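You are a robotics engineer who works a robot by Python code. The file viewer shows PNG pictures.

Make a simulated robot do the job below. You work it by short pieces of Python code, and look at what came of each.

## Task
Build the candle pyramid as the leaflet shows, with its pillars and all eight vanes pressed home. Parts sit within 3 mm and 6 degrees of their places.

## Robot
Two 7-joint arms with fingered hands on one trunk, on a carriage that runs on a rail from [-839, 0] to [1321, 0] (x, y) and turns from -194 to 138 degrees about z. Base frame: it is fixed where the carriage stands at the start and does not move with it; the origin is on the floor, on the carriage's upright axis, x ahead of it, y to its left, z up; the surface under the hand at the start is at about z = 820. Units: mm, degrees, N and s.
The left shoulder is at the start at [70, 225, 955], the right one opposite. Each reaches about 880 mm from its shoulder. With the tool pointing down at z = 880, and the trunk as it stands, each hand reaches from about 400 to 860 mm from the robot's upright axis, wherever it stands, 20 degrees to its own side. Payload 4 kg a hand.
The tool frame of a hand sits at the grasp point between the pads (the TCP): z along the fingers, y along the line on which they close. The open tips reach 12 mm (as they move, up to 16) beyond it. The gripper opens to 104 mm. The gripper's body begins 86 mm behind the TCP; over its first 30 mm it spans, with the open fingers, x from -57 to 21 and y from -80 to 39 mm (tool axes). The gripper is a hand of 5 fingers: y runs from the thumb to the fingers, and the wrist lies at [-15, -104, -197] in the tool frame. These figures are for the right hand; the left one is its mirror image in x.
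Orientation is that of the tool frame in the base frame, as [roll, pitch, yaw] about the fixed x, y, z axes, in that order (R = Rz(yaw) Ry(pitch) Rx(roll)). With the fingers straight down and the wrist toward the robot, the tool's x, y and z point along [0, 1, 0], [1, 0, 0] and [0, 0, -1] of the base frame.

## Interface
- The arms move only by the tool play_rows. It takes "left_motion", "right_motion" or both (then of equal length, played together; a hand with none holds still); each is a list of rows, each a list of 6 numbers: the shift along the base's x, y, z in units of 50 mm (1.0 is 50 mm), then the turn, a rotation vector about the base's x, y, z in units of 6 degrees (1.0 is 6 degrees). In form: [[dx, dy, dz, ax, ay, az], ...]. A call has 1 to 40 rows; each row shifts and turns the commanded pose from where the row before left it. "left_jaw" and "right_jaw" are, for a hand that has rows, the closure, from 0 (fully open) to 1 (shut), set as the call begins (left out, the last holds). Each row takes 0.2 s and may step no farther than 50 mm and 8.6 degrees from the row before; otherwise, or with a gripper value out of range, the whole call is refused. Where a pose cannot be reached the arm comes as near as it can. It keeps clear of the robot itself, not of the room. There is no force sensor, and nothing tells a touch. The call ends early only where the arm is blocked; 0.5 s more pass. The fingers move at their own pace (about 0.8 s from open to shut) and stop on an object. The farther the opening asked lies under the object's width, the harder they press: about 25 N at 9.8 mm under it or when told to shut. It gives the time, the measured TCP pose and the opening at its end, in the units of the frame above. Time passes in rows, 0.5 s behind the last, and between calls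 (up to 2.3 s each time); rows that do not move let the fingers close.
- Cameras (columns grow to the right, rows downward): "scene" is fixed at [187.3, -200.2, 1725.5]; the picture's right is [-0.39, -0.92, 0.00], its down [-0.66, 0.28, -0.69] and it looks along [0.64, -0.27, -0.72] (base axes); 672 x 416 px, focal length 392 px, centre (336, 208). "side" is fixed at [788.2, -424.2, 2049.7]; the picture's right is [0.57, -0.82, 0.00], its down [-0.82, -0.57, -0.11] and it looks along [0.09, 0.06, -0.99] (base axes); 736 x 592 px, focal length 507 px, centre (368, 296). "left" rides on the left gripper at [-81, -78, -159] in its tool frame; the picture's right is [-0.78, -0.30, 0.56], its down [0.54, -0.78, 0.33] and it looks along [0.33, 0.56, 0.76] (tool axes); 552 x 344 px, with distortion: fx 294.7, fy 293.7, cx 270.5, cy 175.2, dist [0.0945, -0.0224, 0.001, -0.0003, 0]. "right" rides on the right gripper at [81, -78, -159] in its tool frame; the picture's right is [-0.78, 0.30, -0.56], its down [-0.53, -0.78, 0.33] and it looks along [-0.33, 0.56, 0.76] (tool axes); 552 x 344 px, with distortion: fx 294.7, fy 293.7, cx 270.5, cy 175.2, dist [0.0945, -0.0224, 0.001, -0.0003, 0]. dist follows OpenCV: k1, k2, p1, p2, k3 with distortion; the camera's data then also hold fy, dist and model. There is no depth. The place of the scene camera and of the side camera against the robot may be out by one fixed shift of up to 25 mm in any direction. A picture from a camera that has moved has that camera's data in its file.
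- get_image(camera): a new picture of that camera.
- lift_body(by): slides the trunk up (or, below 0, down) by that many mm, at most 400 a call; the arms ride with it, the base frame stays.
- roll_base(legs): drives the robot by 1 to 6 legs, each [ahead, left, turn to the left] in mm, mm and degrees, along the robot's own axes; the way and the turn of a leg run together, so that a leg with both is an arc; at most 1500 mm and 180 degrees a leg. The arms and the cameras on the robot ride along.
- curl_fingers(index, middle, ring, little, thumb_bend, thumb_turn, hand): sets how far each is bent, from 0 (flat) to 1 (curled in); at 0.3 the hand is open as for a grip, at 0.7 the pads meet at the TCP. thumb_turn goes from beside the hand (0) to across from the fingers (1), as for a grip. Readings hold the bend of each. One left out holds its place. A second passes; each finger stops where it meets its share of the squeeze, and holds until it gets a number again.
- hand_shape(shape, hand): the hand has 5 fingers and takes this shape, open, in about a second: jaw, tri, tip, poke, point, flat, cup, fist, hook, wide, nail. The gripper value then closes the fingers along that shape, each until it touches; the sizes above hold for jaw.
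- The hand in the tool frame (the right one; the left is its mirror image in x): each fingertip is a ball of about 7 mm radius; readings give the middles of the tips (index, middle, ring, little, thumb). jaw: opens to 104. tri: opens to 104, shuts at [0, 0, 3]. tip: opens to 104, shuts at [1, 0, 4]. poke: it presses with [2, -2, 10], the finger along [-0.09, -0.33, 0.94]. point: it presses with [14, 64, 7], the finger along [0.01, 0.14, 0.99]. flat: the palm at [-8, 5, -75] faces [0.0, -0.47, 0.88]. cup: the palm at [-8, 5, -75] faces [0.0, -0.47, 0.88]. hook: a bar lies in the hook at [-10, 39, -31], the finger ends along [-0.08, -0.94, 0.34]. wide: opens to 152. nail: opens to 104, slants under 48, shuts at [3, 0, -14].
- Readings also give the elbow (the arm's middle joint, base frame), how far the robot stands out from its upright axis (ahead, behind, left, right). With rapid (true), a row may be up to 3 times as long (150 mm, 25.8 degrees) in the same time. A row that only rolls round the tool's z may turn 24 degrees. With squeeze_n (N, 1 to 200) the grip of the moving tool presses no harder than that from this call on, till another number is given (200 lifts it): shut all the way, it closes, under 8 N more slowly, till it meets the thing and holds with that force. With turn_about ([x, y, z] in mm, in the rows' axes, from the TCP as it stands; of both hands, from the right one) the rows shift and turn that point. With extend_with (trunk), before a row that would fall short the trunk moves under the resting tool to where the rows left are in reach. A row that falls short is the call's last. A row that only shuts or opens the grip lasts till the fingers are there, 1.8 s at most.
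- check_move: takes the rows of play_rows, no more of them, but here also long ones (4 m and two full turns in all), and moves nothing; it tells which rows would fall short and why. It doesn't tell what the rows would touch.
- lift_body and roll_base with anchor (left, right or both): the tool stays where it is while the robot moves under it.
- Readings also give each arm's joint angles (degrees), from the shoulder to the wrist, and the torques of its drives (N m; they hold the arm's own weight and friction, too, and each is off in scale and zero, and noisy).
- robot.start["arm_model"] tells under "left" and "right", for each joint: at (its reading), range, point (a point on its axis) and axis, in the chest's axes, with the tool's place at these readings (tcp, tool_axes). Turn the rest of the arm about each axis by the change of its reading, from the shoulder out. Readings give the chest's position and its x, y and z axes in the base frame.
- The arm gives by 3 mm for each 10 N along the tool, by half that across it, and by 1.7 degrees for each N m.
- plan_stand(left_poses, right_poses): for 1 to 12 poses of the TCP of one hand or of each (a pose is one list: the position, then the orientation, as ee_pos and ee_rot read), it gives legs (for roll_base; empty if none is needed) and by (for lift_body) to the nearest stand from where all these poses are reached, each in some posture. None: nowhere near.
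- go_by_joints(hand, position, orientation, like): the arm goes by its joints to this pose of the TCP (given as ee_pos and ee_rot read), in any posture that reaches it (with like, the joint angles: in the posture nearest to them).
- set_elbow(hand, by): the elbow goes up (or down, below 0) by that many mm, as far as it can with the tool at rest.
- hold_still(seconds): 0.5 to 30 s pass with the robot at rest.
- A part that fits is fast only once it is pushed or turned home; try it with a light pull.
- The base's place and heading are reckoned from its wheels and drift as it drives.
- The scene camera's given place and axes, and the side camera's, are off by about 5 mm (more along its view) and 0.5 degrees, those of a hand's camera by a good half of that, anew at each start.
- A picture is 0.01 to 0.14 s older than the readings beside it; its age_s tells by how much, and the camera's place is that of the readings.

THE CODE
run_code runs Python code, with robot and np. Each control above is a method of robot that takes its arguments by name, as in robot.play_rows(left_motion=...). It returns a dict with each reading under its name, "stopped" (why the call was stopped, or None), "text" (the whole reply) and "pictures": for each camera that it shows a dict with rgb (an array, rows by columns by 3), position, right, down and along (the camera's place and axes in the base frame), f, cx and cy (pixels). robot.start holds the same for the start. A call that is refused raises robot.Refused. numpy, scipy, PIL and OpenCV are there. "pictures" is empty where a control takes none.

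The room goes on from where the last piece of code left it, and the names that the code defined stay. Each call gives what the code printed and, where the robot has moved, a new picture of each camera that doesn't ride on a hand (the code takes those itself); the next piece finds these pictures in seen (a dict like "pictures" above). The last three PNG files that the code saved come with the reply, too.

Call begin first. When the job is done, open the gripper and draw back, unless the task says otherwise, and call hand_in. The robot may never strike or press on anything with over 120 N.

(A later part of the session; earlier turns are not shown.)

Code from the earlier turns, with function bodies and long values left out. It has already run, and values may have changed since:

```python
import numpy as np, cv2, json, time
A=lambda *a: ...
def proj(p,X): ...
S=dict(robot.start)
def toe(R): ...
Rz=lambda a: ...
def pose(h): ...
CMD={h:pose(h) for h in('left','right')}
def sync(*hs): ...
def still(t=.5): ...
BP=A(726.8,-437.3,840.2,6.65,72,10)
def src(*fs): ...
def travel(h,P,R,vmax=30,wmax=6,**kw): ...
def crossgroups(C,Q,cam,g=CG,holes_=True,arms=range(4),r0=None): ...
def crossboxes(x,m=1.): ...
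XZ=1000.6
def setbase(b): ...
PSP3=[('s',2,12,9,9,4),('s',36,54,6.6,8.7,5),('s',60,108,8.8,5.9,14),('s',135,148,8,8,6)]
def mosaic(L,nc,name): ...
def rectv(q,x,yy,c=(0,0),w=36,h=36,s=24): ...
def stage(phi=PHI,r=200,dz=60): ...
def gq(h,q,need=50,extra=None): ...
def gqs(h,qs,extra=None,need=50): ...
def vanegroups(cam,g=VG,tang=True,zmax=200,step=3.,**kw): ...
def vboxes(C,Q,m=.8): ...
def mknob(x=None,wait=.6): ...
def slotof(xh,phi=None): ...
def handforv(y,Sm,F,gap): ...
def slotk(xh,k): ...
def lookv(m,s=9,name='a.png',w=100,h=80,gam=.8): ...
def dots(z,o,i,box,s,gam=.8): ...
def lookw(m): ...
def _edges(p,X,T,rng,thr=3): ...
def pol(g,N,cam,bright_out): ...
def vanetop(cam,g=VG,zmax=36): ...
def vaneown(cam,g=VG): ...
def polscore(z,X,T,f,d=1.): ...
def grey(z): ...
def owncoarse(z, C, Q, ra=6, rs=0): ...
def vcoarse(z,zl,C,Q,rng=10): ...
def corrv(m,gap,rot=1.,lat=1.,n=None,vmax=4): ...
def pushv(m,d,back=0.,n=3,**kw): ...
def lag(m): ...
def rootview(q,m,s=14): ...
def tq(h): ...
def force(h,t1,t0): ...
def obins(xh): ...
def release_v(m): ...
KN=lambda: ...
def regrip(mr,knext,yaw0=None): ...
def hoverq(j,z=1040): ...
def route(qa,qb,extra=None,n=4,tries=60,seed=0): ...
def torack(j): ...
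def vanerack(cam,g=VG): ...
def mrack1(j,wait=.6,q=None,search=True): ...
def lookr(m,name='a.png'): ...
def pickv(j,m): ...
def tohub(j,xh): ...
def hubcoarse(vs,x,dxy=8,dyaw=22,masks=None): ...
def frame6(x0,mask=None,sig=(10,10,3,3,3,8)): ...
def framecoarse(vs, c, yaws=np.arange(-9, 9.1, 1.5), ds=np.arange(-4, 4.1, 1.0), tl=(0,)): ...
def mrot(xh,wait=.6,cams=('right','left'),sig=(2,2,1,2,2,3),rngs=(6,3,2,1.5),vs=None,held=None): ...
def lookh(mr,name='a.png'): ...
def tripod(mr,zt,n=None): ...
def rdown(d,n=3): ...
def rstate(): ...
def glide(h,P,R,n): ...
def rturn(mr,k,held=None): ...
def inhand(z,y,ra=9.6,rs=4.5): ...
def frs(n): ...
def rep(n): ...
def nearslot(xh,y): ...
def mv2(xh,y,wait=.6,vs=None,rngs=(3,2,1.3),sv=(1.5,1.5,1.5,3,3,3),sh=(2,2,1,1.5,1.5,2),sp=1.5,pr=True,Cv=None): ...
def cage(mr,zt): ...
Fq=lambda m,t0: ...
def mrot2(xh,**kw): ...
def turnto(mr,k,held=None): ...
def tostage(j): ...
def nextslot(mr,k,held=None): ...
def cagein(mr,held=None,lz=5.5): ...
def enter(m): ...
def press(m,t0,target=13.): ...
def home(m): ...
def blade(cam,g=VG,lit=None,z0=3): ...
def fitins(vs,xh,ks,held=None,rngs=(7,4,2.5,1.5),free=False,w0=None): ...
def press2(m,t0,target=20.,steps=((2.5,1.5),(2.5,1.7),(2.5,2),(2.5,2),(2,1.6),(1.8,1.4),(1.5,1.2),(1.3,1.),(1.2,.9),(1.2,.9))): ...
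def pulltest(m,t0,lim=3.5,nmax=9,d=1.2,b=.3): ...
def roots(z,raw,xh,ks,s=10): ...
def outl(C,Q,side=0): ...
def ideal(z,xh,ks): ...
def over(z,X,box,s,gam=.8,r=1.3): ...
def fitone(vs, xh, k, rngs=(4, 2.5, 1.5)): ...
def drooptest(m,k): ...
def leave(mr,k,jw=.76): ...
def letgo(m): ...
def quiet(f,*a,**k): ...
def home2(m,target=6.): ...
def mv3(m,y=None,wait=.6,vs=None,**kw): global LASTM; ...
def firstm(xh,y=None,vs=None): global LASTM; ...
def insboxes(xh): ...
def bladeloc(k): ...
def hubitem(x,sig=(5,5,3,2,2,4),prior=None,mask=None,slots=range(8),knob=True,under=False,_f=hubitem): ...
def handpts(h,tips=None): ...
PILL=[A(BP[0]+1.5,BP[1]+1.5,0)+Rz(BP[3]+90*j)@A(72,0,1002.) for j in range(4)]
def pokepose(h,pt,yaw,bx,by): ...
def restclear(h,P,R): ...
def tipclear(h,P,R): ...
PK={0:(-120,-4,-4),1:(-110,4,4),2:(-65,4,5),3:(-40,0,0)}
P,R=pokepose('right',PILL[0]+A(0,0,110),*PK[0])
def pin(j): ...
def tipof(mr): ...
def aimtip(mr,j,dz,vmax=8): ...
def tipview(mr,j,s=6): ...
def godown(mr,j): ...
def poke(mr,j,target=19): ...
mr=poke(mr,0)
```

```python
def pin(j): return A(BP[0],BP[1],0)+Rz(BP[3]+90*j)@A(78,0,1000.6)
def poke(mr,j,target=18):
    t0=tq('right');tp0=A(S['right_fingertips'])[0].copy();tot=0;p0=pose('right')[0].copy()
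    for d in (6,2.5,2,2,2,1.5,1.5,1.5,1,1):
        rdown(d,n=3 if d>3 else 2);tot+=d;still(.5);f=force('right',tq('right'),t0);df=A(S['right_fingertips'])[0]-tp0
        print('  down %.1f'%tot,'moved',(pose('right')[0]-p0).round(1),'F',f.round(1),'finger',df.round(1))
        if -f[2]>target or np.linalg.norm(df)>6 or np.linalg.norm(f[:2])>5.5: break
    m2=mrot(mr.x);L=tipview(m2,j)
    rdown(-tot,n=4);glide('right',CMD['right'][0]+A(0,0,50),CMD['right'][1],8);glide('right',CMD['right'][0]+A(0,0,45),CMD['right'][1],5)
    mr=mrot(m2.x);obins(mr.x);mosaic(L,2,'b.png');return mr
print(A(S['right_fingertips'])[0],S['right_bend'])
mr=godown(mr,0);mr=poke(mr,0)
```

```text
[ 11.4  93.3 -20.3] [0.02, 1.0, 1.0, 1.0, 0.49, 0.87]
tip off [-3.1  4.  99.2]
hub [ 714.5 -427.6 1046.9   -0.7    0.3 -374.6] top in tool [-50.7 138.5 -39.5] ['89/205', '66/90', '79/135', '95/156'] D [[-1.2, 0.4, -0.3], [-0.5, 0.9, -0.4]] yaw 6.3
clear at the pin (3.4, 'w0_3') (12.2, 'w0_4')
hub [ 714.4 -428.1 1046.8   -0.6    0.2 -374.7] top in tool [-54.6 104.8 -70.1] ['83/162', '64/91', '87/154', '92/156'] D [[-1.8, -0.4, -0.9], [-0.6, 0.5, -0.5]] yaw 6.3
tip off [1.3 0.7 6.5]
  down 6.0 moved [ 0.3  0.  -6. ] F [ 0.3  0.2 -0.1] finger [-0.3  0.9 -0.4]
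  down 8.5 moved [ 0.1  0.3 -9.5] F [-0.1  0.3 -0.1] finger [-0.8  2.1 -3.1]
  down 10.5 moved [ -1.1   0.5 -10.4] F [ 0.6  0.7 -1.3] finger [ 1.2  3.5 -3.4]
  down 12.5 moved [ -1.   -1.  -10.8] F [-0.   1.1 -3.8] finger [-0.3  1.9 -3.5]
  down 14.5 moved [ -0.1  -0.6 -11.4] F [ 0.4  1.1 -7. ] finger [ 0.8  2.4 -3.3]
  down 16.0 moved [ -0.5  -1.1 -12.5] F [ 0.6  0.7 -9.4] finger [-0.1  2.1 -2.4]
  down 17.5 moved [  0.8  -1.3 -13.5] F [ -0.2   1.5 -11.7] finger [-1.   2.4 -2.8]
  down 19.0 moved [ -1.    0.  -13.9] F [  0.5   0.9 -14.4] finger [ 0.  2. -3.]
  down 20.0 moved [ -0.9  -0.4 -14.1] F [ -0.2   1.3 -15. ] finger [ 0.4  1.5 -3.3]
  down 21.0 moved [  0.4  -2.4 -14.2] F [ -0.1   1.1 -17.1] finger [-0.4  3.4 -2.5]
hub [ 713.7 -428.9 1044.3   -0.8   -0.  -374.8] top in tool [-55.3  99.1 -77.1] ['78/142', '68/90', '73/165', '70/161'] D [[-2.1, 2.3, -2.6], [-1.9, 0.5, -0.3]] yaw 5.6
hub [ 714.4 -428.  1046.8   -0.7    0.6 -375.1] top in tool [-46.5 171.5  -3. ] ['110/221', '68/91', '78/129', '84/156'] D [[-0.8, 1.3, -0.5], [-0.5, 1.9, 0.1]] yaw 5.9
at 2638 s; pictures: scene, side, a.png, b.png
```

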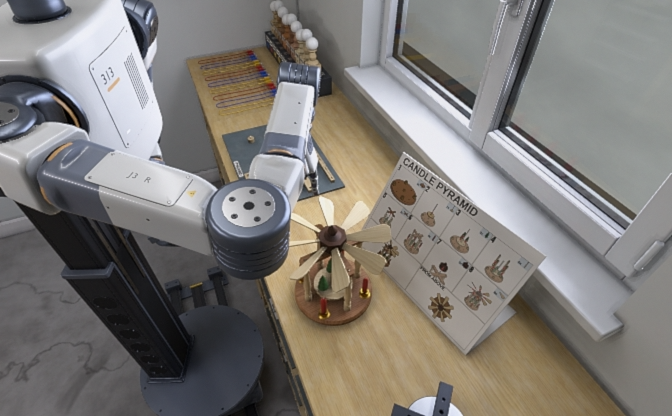

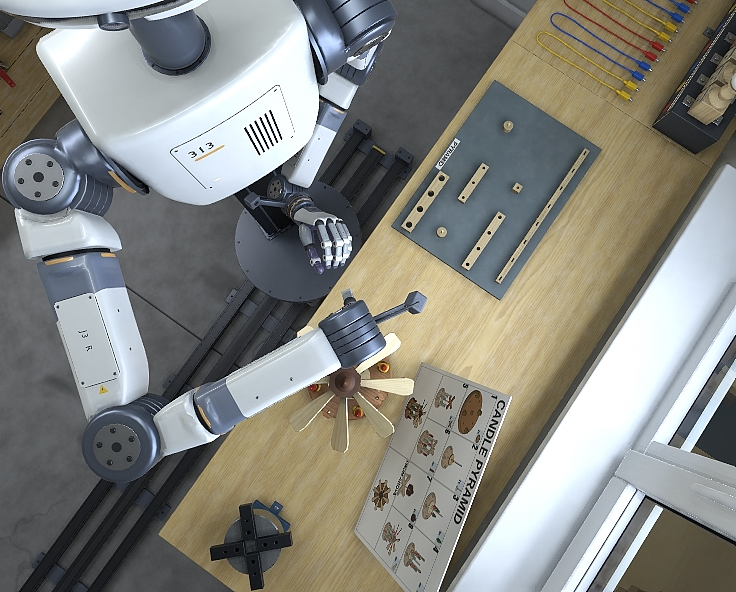

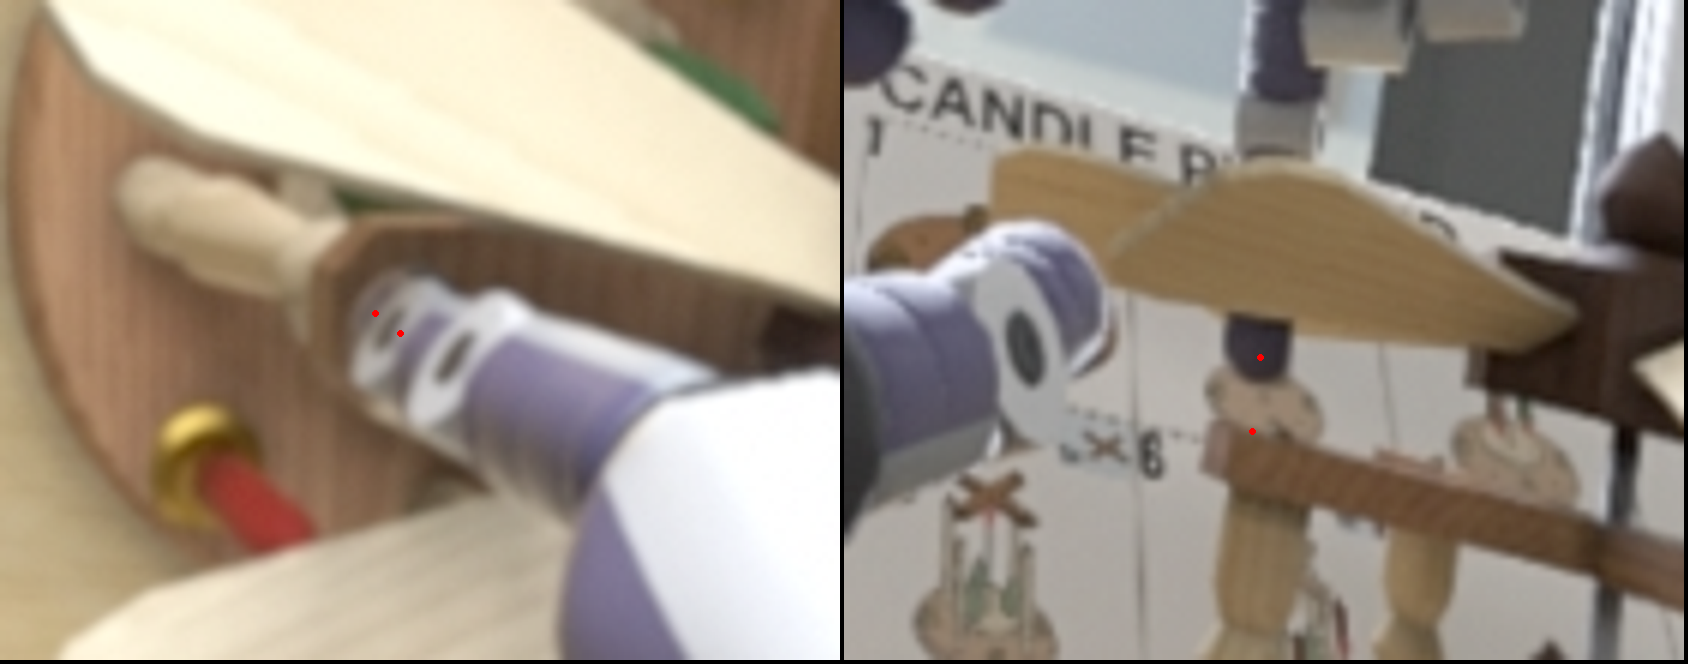

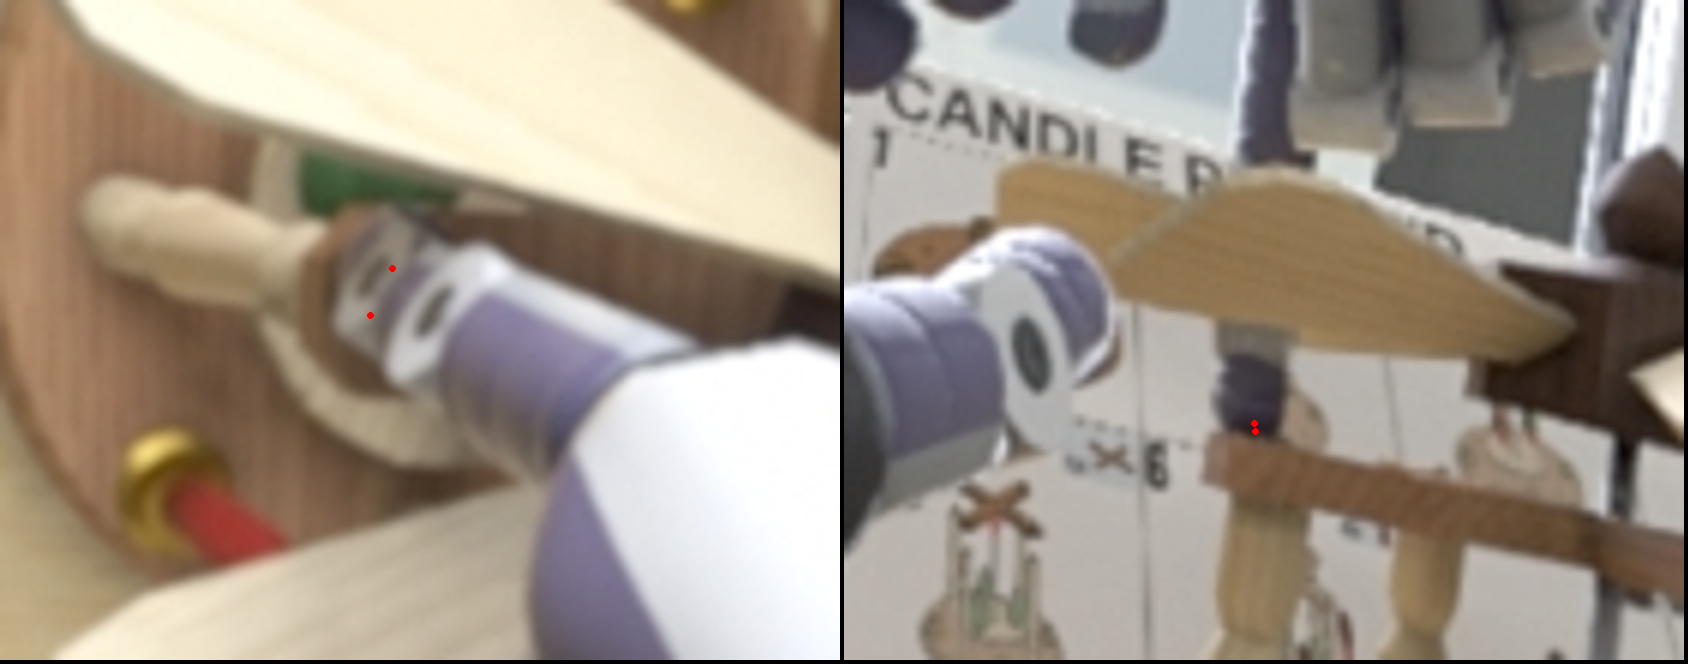

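```python
mr=mrot(mr.x)
mosaic([over(mr.vs[1],mr.o['X'][1]['w'],(290,260,470,344),10,r=1.5),over(mr.vs[0],mr.o['X'][0]['w'],(200,0,420,180),7,r=1.5)],1,'a.png')
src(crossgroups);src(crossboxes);print(XZ,PSP3)
```

```text
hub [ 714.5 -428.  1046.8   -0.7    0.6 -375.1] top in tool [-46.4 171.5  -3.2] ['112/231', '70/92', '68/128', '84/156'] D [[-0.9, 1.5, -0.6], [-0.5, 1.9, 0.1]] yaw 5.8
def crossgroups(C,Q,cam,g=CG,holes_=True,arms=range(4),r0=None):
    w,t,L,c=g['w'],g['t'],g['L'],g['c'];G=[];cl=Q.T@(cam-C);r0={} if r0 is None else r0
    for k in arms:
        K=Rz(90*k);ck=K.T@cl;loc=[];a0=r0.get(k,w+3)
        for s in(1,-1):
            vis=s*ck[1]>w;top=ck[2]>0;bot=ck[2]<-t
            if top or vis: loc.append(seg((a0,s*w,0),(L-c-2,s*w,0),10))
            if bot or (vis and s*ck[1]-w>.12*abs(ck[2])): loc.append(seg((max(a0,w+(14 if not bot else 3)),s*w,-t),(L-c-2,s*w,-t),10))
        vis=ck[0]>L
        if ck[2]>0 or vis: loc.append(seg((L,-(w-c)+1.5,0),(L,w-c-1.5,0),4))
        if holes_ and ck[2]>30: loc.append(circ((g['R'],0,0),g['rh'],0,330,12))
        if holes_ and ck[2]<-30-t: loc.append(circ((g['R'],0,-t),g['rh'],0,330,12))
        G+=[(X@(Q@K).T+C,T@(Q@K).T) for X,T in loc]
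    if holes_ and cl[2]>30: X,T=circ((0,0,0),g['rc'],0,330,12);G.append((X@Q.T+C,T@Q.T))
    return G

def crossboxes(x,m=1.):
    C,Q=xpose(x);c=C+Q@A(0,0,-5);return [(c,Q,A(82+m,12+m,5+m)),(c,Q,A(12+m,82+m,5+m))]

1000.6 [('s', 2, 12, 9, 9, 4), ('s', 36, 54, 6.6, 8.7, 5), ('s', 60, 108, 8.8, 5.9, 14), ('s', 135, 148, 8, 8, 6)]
at 2638 s; pictures: scene, side, a.png
```

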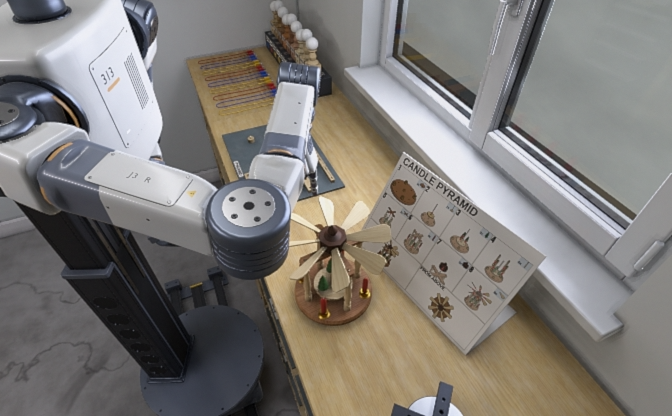

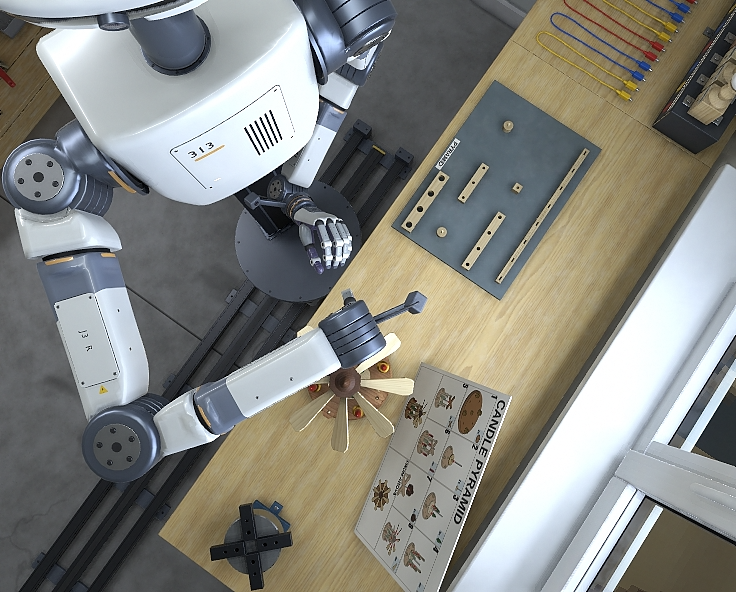

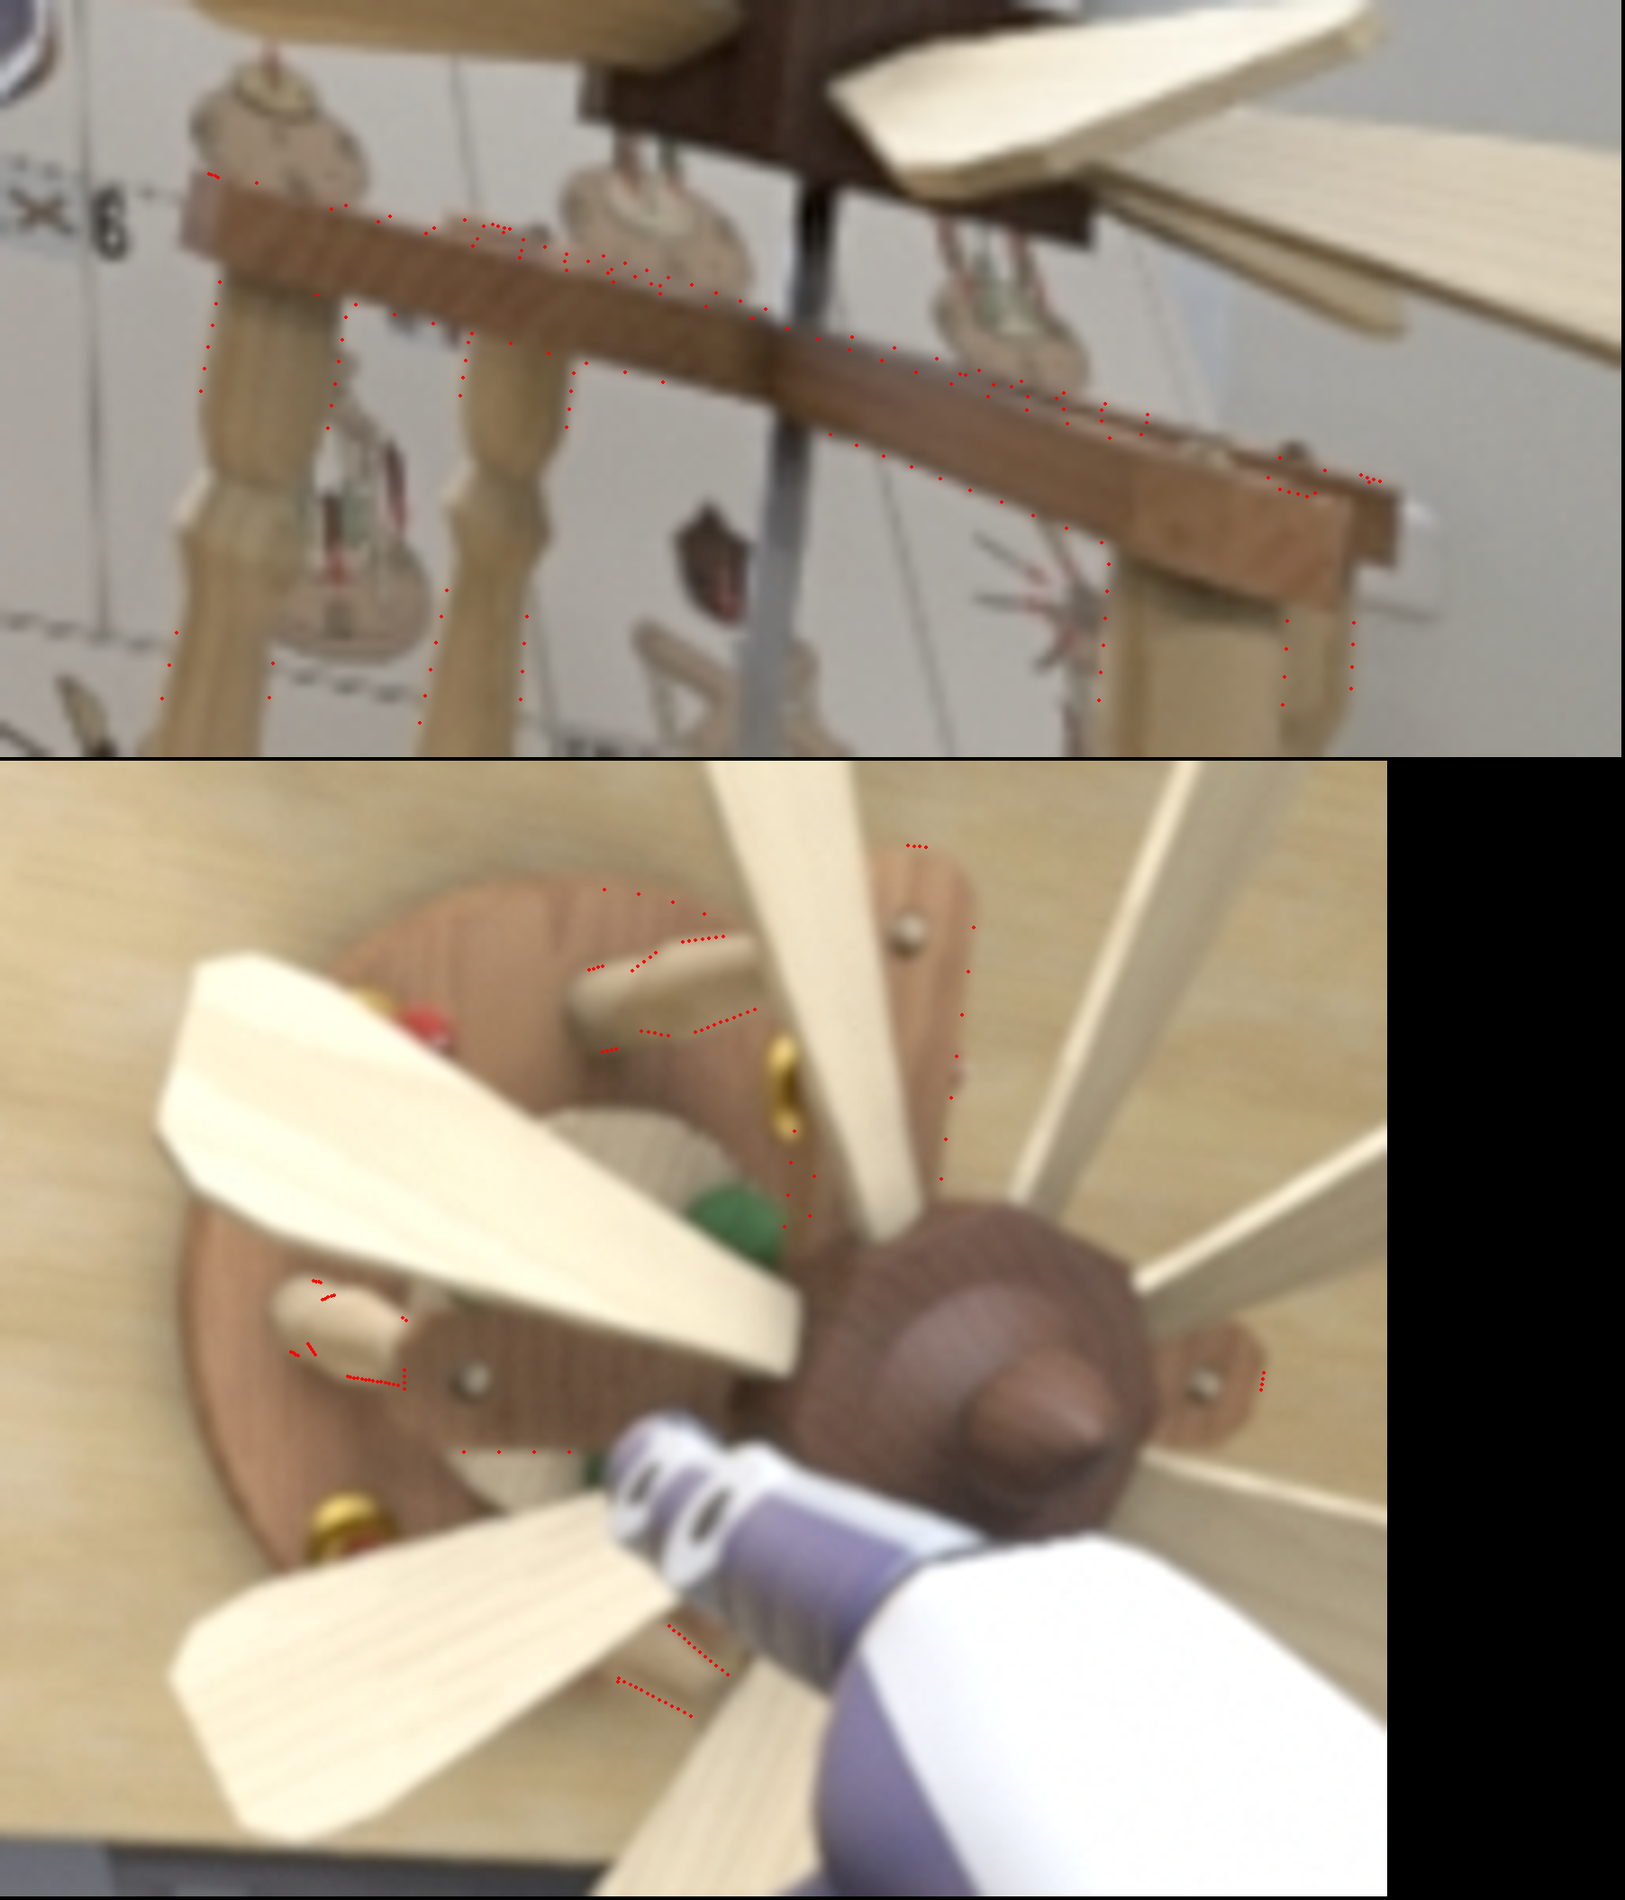

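```python
b=BP.copy();b[:2]+=A(.7,-1.2);b[3]=5.9;setbase(b);mr.x[:2]+=A(.7,-1.2);obins(mr.x)
def pin(j): return A(BP[0],BP[1],0)+Rz(BP[3]+90*j)@A(65,0,1000.6)
for j,yaws in ((0,(-150,-135,-120,-105)),(1,(-135,-120,-105,-90)),(2,(-120,-100,-80,-60,-40)),(3,(-50,-40,-30,-20))):
    out=[]
    for yaw in yaws:
        for bx in (-12,-8,-4,0,4,8,12):
            for by in (-12,-8,-4,0,4):
                P,R=pokepose('right',pin(j),yaw,bx,by);a,b_=restclear('right',P,R),tipclear('right',P,R);out.append((round(min(a[0]*.5,5)+b_[0]-.05*np.hypot(bx,by),1),yaw,bx,by,a,b_))
    out.sort(reverse=True);print(j);[print('  ',o) for o in out[:4]];PK[j]=out[0][1:4]
```

```text
0
   (np.float64(8.8), -105, 0, -8, (12.8, 'w1_4'), (4.2, 'w0_2'))
   (np.float64(8.8), -105, -4, -8, (12.0, 'w1_4'), (4.2, 'w0_2'))
   (np.float64(8.7), -150, 4, -8, (9.3, 'w1_4'), (4.5, 'w0_2'))
   (np.float64(8.5), -135, 0, -12, (8.2, 'w1_4'), (5.0, 'w1_2'))
1
   (np.float64(9.1), -90, 4, -12, (14.2, 'w2_3'), (4.7, 'w2_3'))
   (np.float64(9.1), -105, 8, -12, (14.5, 'w2_3'), (4.8, 'w2_3'))
   (np.float64(9.0), -90, 4, -8, (14.7, 'w2_3'), (4.4, 'w3_2'))
   (np.float64(8.9), -135, 12, -4, (11.0, 'w2_4'), (4.5, 'w3_2'))
2
   (np.float64(9.3), -40, 8, -4, (12.5, 'w4_4'), (4.7, 'w5_2'))
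   (np.float64(9.2), -60, 4, 0, (10.7, 'w4_4'), (4.4, 'w4_2'))
   (np.float64(9.2), -100, 8, 4, (13.2, 'w4_3'), (4.6, 'w4_3'))
   (np.float64(9.1), -120, 4, 4, (12.9, 'w4_3'), (4.4, 'w4_2'))
3
   (np.float64(9.1), -50, -4, 4, (11.6, 'knob'), (4.4, 'w6_2'))
   (np.float64(9.0), -40, -4, 4, (14.9, 'w6_3'), (4.3, 'w6_2'))
   (np.float64(8.7), -30, -4, 4, (15.1, 'w6_3'), (4.0, 'w6_2'))
   (np.float64(8.4), -20, 0, 4, (13.4, 'w6_3'), (3.6, 'w6_2'))
at 2638 s; pictures: none, as the robot has not moved
```

```python
PK={0:(-105,-4,-8),1:(-90,4,-8),2:(-60,4,0),3:(-40,-4,4)}
def hover(mr,j):
    CMD['right']=(pose('right')[0],CMD['right'][1])
    P,R=pokepose('right',pin(j)+A(0,0,100),*PK[j]);travel('right',P,R,need=15,vmax=20,wmax=4);mr=mrot(mr.x);obins(mr.x);return mr
mr=hover(mr,0);mr=godown(mr,0);mr=poke(mr,0,16)
```

```text
right pos [ 792.4 -343.2 1152.7] rot [-140.2    4.3  -15.3] gap 92.9 q [ 82.  25. -86. 110.  85. -98.  79.] (np.float64(55.4), 'knob')
hub [ 715.2 -428.9 1046.6   -0.4    0.3 -375.1] top in tool [-43.4 148.5  16.7] ['109/237', '66/91', '75/164', '91/156'] D [[-1.4, 0.3, -1.9], [0.4, 0.8, 0.2]] yaw 5.8
tip off [-1.9  0.8 97.7]
hub [ 715.1 -429.2 1046.7   -0.5    0.2 -375.1] top in tool [-49.7 120.3 -18. ] ['98/186', '67/91', '97/180', '93/156'] D [[-1.0, 0.5, -0.5], [0.3, 0.7, 0.1]] yaw 5.8
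clear at the pin (4.2, 'w0_2') (11.0, 'w1_4')
hub [ 715.1 -429.1 1046.7   -0.6    0.2 -375. ] top in tool [-51.1  91.2 -56.1] ['80/164', '67/90', '86/147', '92/156'] D [[0.1, -0.0, 0.0], [0.5, 0.9, 0.1]] yaw 5.6
tip off [-0.7  1.   5.4]
  down 6.0 moved [ 1.   0.6 -4.7] F [-0.2  0.1  0.1] finger [ 0.1 -1.3  0.1]
  down 8.5 moved [ 2.4 -0.2 -7.7] F [ 1.   0.4 -1.2] finger [-0.4 -2.6  1. ]
  down 10.5 moved [ 0.2  0.2 -8.6] F [ 0.8  0.6 -2.6] finger [ 0.3 -1.2 -0.5]
  down 12.5 moved [  1.3   1.1 -10.1] F [ 0.8  0.1 -6. ] finger [ 0.7  0.1 -0.1]
  down 14.5 moved [  1.1   0.4 -11.5] F [ 1.2 -0.9 -6.7] finger [ 2.4  5.1 -7.1]
hub [ 715.1 -430.  1046.6   -0.4    0.2 -375.3] top in tool [-53.8  84.6 -64.2] ['74/123', '64/89', '57/116', '92/155'] D [[0.3, -0.0, -0.9], [0.6, 1.1, -0.1]] yaw 5.4
hub [ 714.9 -429.2 1046.7   -0.5    0.2 -376.4] top in tool [-44.  152.5  15.8] ['106/230', '67/93', '75/169', '92/156'] D [[-0.5, 0.2, -1.0], [0.1, 1.4, 0.4]] yaw 5.6
at 2661 s; pictures: scene, side, a.png, b.png
```

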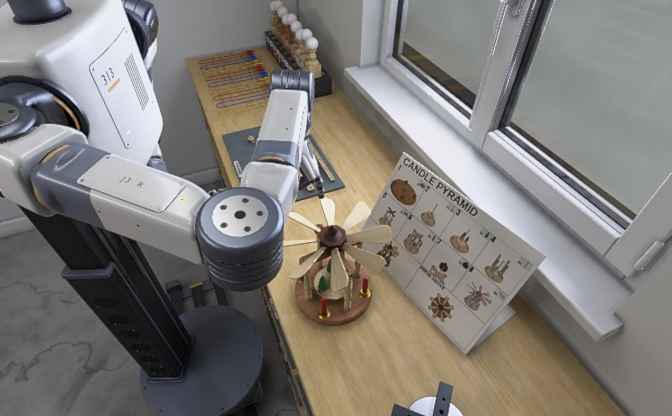

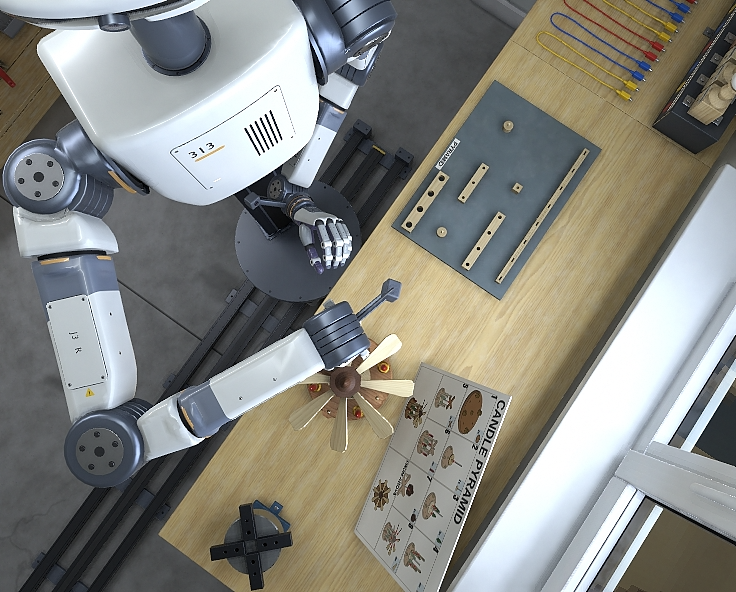

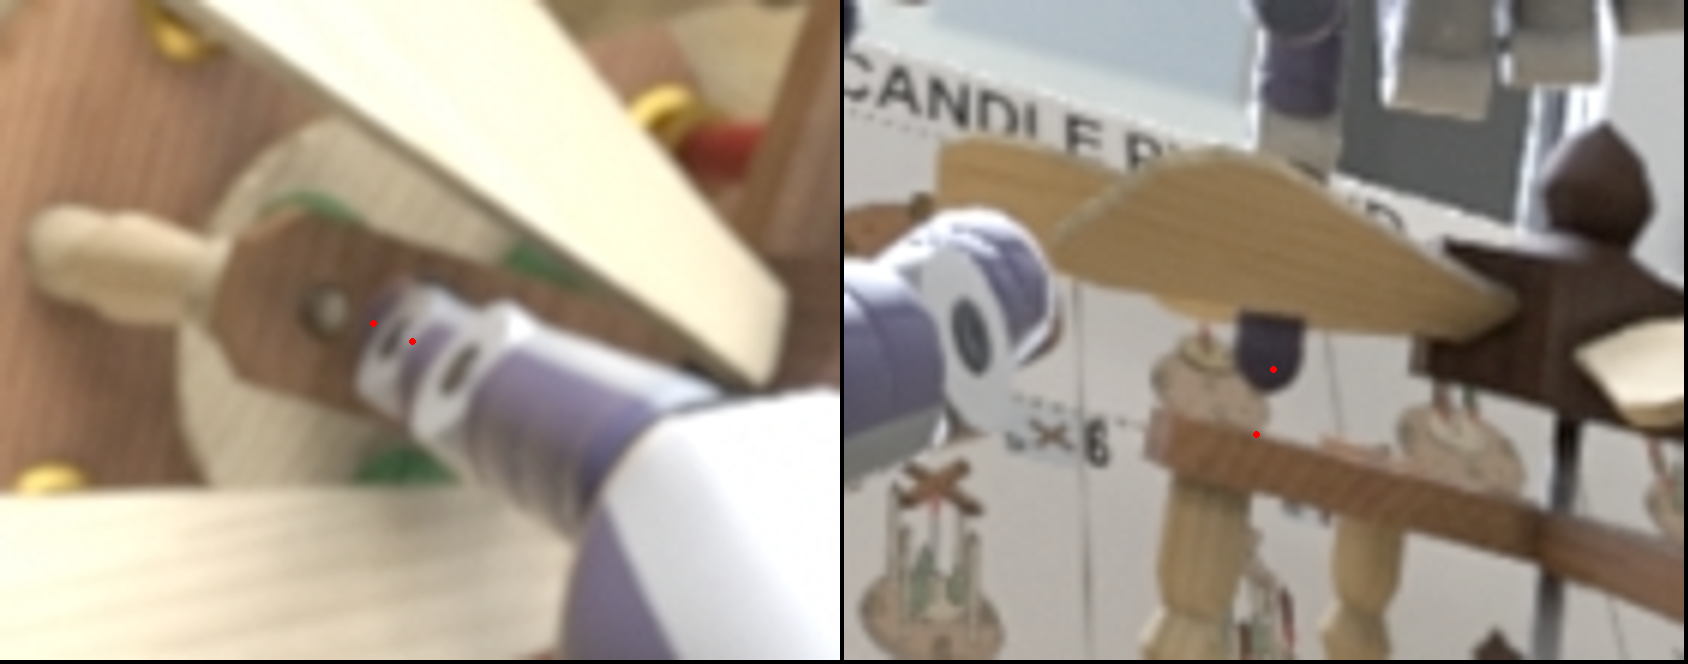

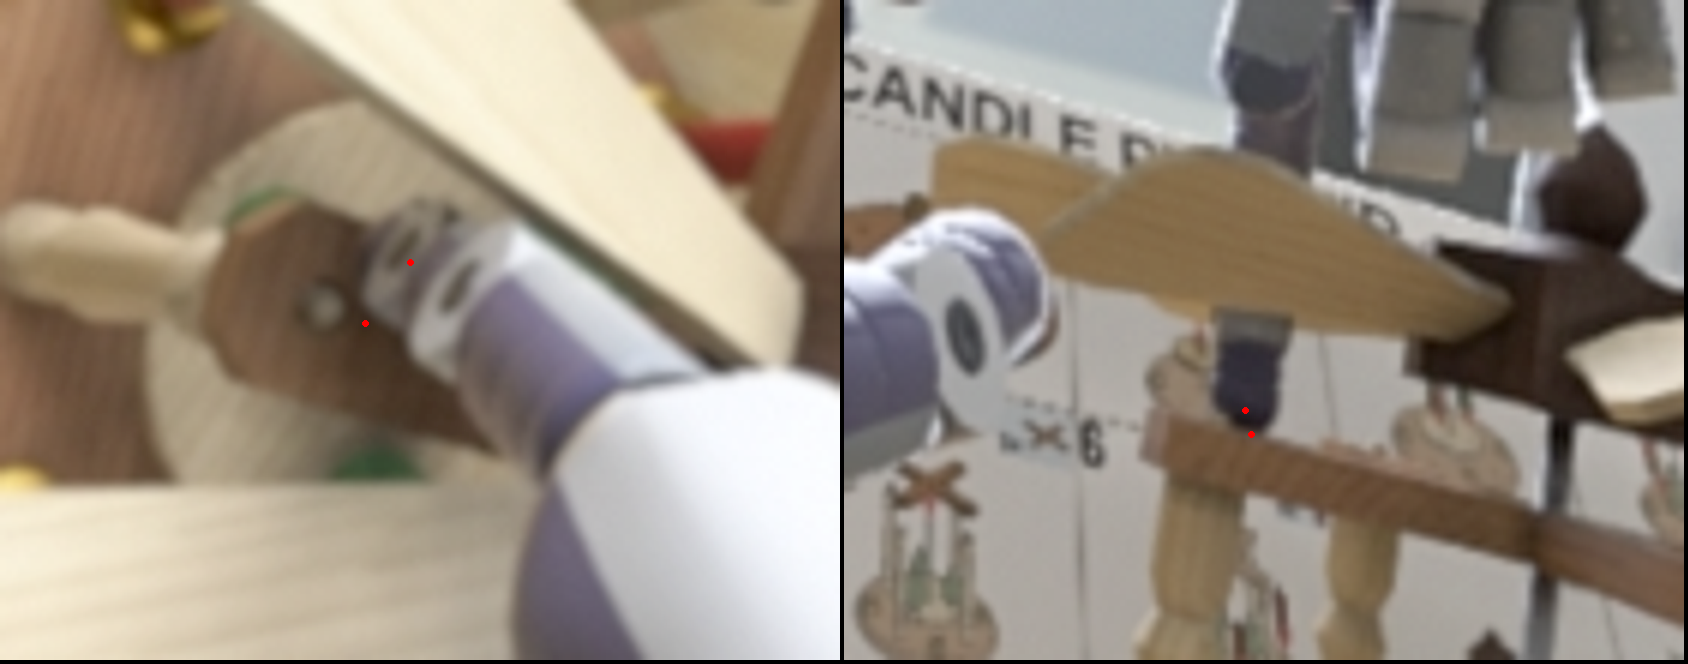

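```python
PK={0:(-105,-3,0),1:(-90,3,0),2:(-60,3,0),3:(-40,-3,0)}
b=BP.copy();b[3]=5.6;b[1]-=.6;setbase(b)
print(A(S['right_fingertips'])[0])
mr=hover(mr,0);mr=godown(mr,0);mr=poke(mr,0,16)
```

```text
[ 12.6  96.4 -24.7]
right pos [ 792.5 -343.5 1162. ] rot [-132.     3.1  -15. ] gap 98.4 q [  81.   24.  -84.  104.   92. -100.   74.] (np.float64(55.4), 'knob')
hub [ 714.8 -429.8 1046.8   -0.6    0.3 -376.4] top in tool [-44.9 154.9   1.3] ['110/227', '69/93', '62/137', '94/156'] D [[-1.5, -0.5, -1.7], [0.0, 0.8, 0.2]] yaw 5.6
tip off [-0.9 -1.7 97. ]
hub [ 715.  -429.6 1046.8   -0.7    0.5 -376.4] top in tool [-47.7 123.8 -29.3] ['98/189', '73/94', '69/153', '92/156'] D [[-0.3, 0.1, -0.8], [0.1, 0.9, 0.4]] yaw 5.5
clear at the pin (0.9, 'w0_2') (12.0, 'w0_3')
Traceback (most recent call last):
  File "code389", line 5, in <module>
    mr=hover(mr,0);mr=godown(mr,0);mr=poke(mr,0,16)
                      ~~~~~~^^^^^^
  File "code383", line 14, in godown
    assert tipclear('right',P,mr.T[1])[0]>1.5
           ^^^^^^^^^^^^^^^^^^^^^^^^^^^^^^^^^^
AssertionError
at 2664 s; pictures: scene, side
```

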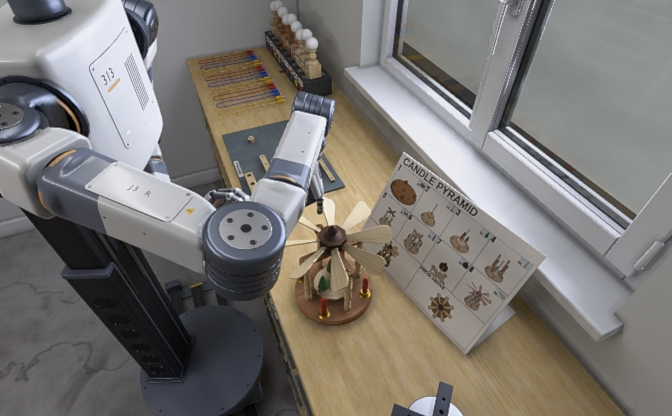

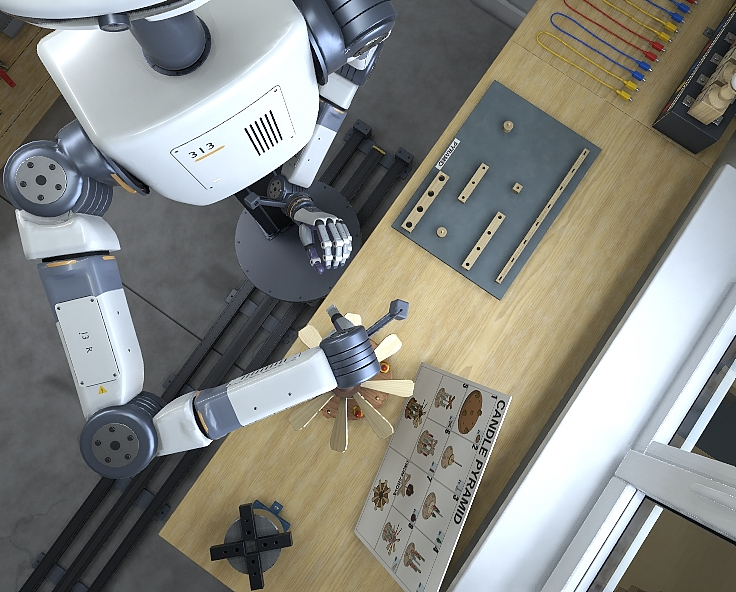

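```python
TO={j:0. for j in range(4)}
def pin(j): return A(BP[0],BP[1],0)+Rz(BP[3]+90*j)@A(65,TO[j],1000.6)
def bestoff(j,R):
    o=[]
    for t in np.arange(-3.5,3.6,.5):
        TO[j]=t;o.append((tipclear('right',pin(j)+A(0,0,7)-R@A(S['right_fingertips'])[0],R)[0],t))
    TO[j]=max(o)[1];print('offset',max(o))
bestoff(0,mr.T[1]);mr=godown(mr,0);mr=poke(mr,0,16)
```

```text
offset (3.1, np.float64(3.0))
tip off [-0.6 -4.6 97. ]
hub [ 715.  -429.5 1046.8   -0.7   -0.1 -376.2] top in tool [-49.   94.3 -63.5] ['80/155', '67/93', '79/158', '91/156'] D [[-0.4, 0.4, -0.3], [0.5, 1.1, -0.0]] yaw 5.4
clear at the pin (3.2, 'w1_2') (13.1, 'w0_3')
hub [ 715.  -429.7 1046.7   -0.6   -0.  -376.3] top in tool [-48.8  90.  -62. ] ['74/159', '67/93', '78/149', '92/156'] D [[-0.7, 0.1, -0.3], [0.4, 0.8, 0.0]] yaw 5.5
tip off [-0.3 -0.8  6.2]
  down 6.0 moved [ 0.4 -0.3 -7.1] F [-0.4  0.3  0.4] finger [0. 0. 0.]
  down 8.5 moved [ 0.2 -0.3 -9.8] F [ 0.1 -0.3 -3. ] finger [-0.6  0.4 -0.7]
  down 10.5 moved [  1.9   0.  -10.8] F [ 1.  -0.1 -5.8] finger [-0.2 -0.2 -1. ]
  down 12.5 moved [ -0.2  -0.6 -12. ] F [ 1.7  0.5 -8.6] finger [-0.6 -1.2  1.6]
  down 14.5 moved [  0.2  -1.4 -11.7] F [  1.2   1.4 -10.1] finger [-1.2 -1.5  1.7]
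  down 16.0 moved [  1.   -0.9 -13.4] F [  2.5   0.7 -14. ] finger [ 0.  -1.2  2.9]
  down 17.5 moved [  0.8  -0.8 -13.9] F [  1.2   1.7 -15.5] finger [ 0.  -1.2  2.9]
  down 19.0 moved [  0.8  -1.3 -14. ] F [  1.9   1.5 -18. ] finger [-0.9 -2.6  2.6]
hub [ 715.  -430.1 1046.6   -0.5    0.  -376.4] top in tool [-49.2  82.5 -66.1] ['79/157', '72/94', '78/143', '96/153'] D [[-1.2, -0.3, -0.4], [-1.8, -0.2, -0.2]] yaw 5.4
hub [ 715.1 -429.5 1046.8   -0.6    0.4 -376.4] top in tool [-43.4 159.3   0.2] ['112/235', '72/94', '60/137', '93/156'] D [[-1.2, 0.6, -0.9], [0.1, 0.3, 0.3]] yaw 5.4
at 2686 s; pictures: scene, side, a.png, b.png
```

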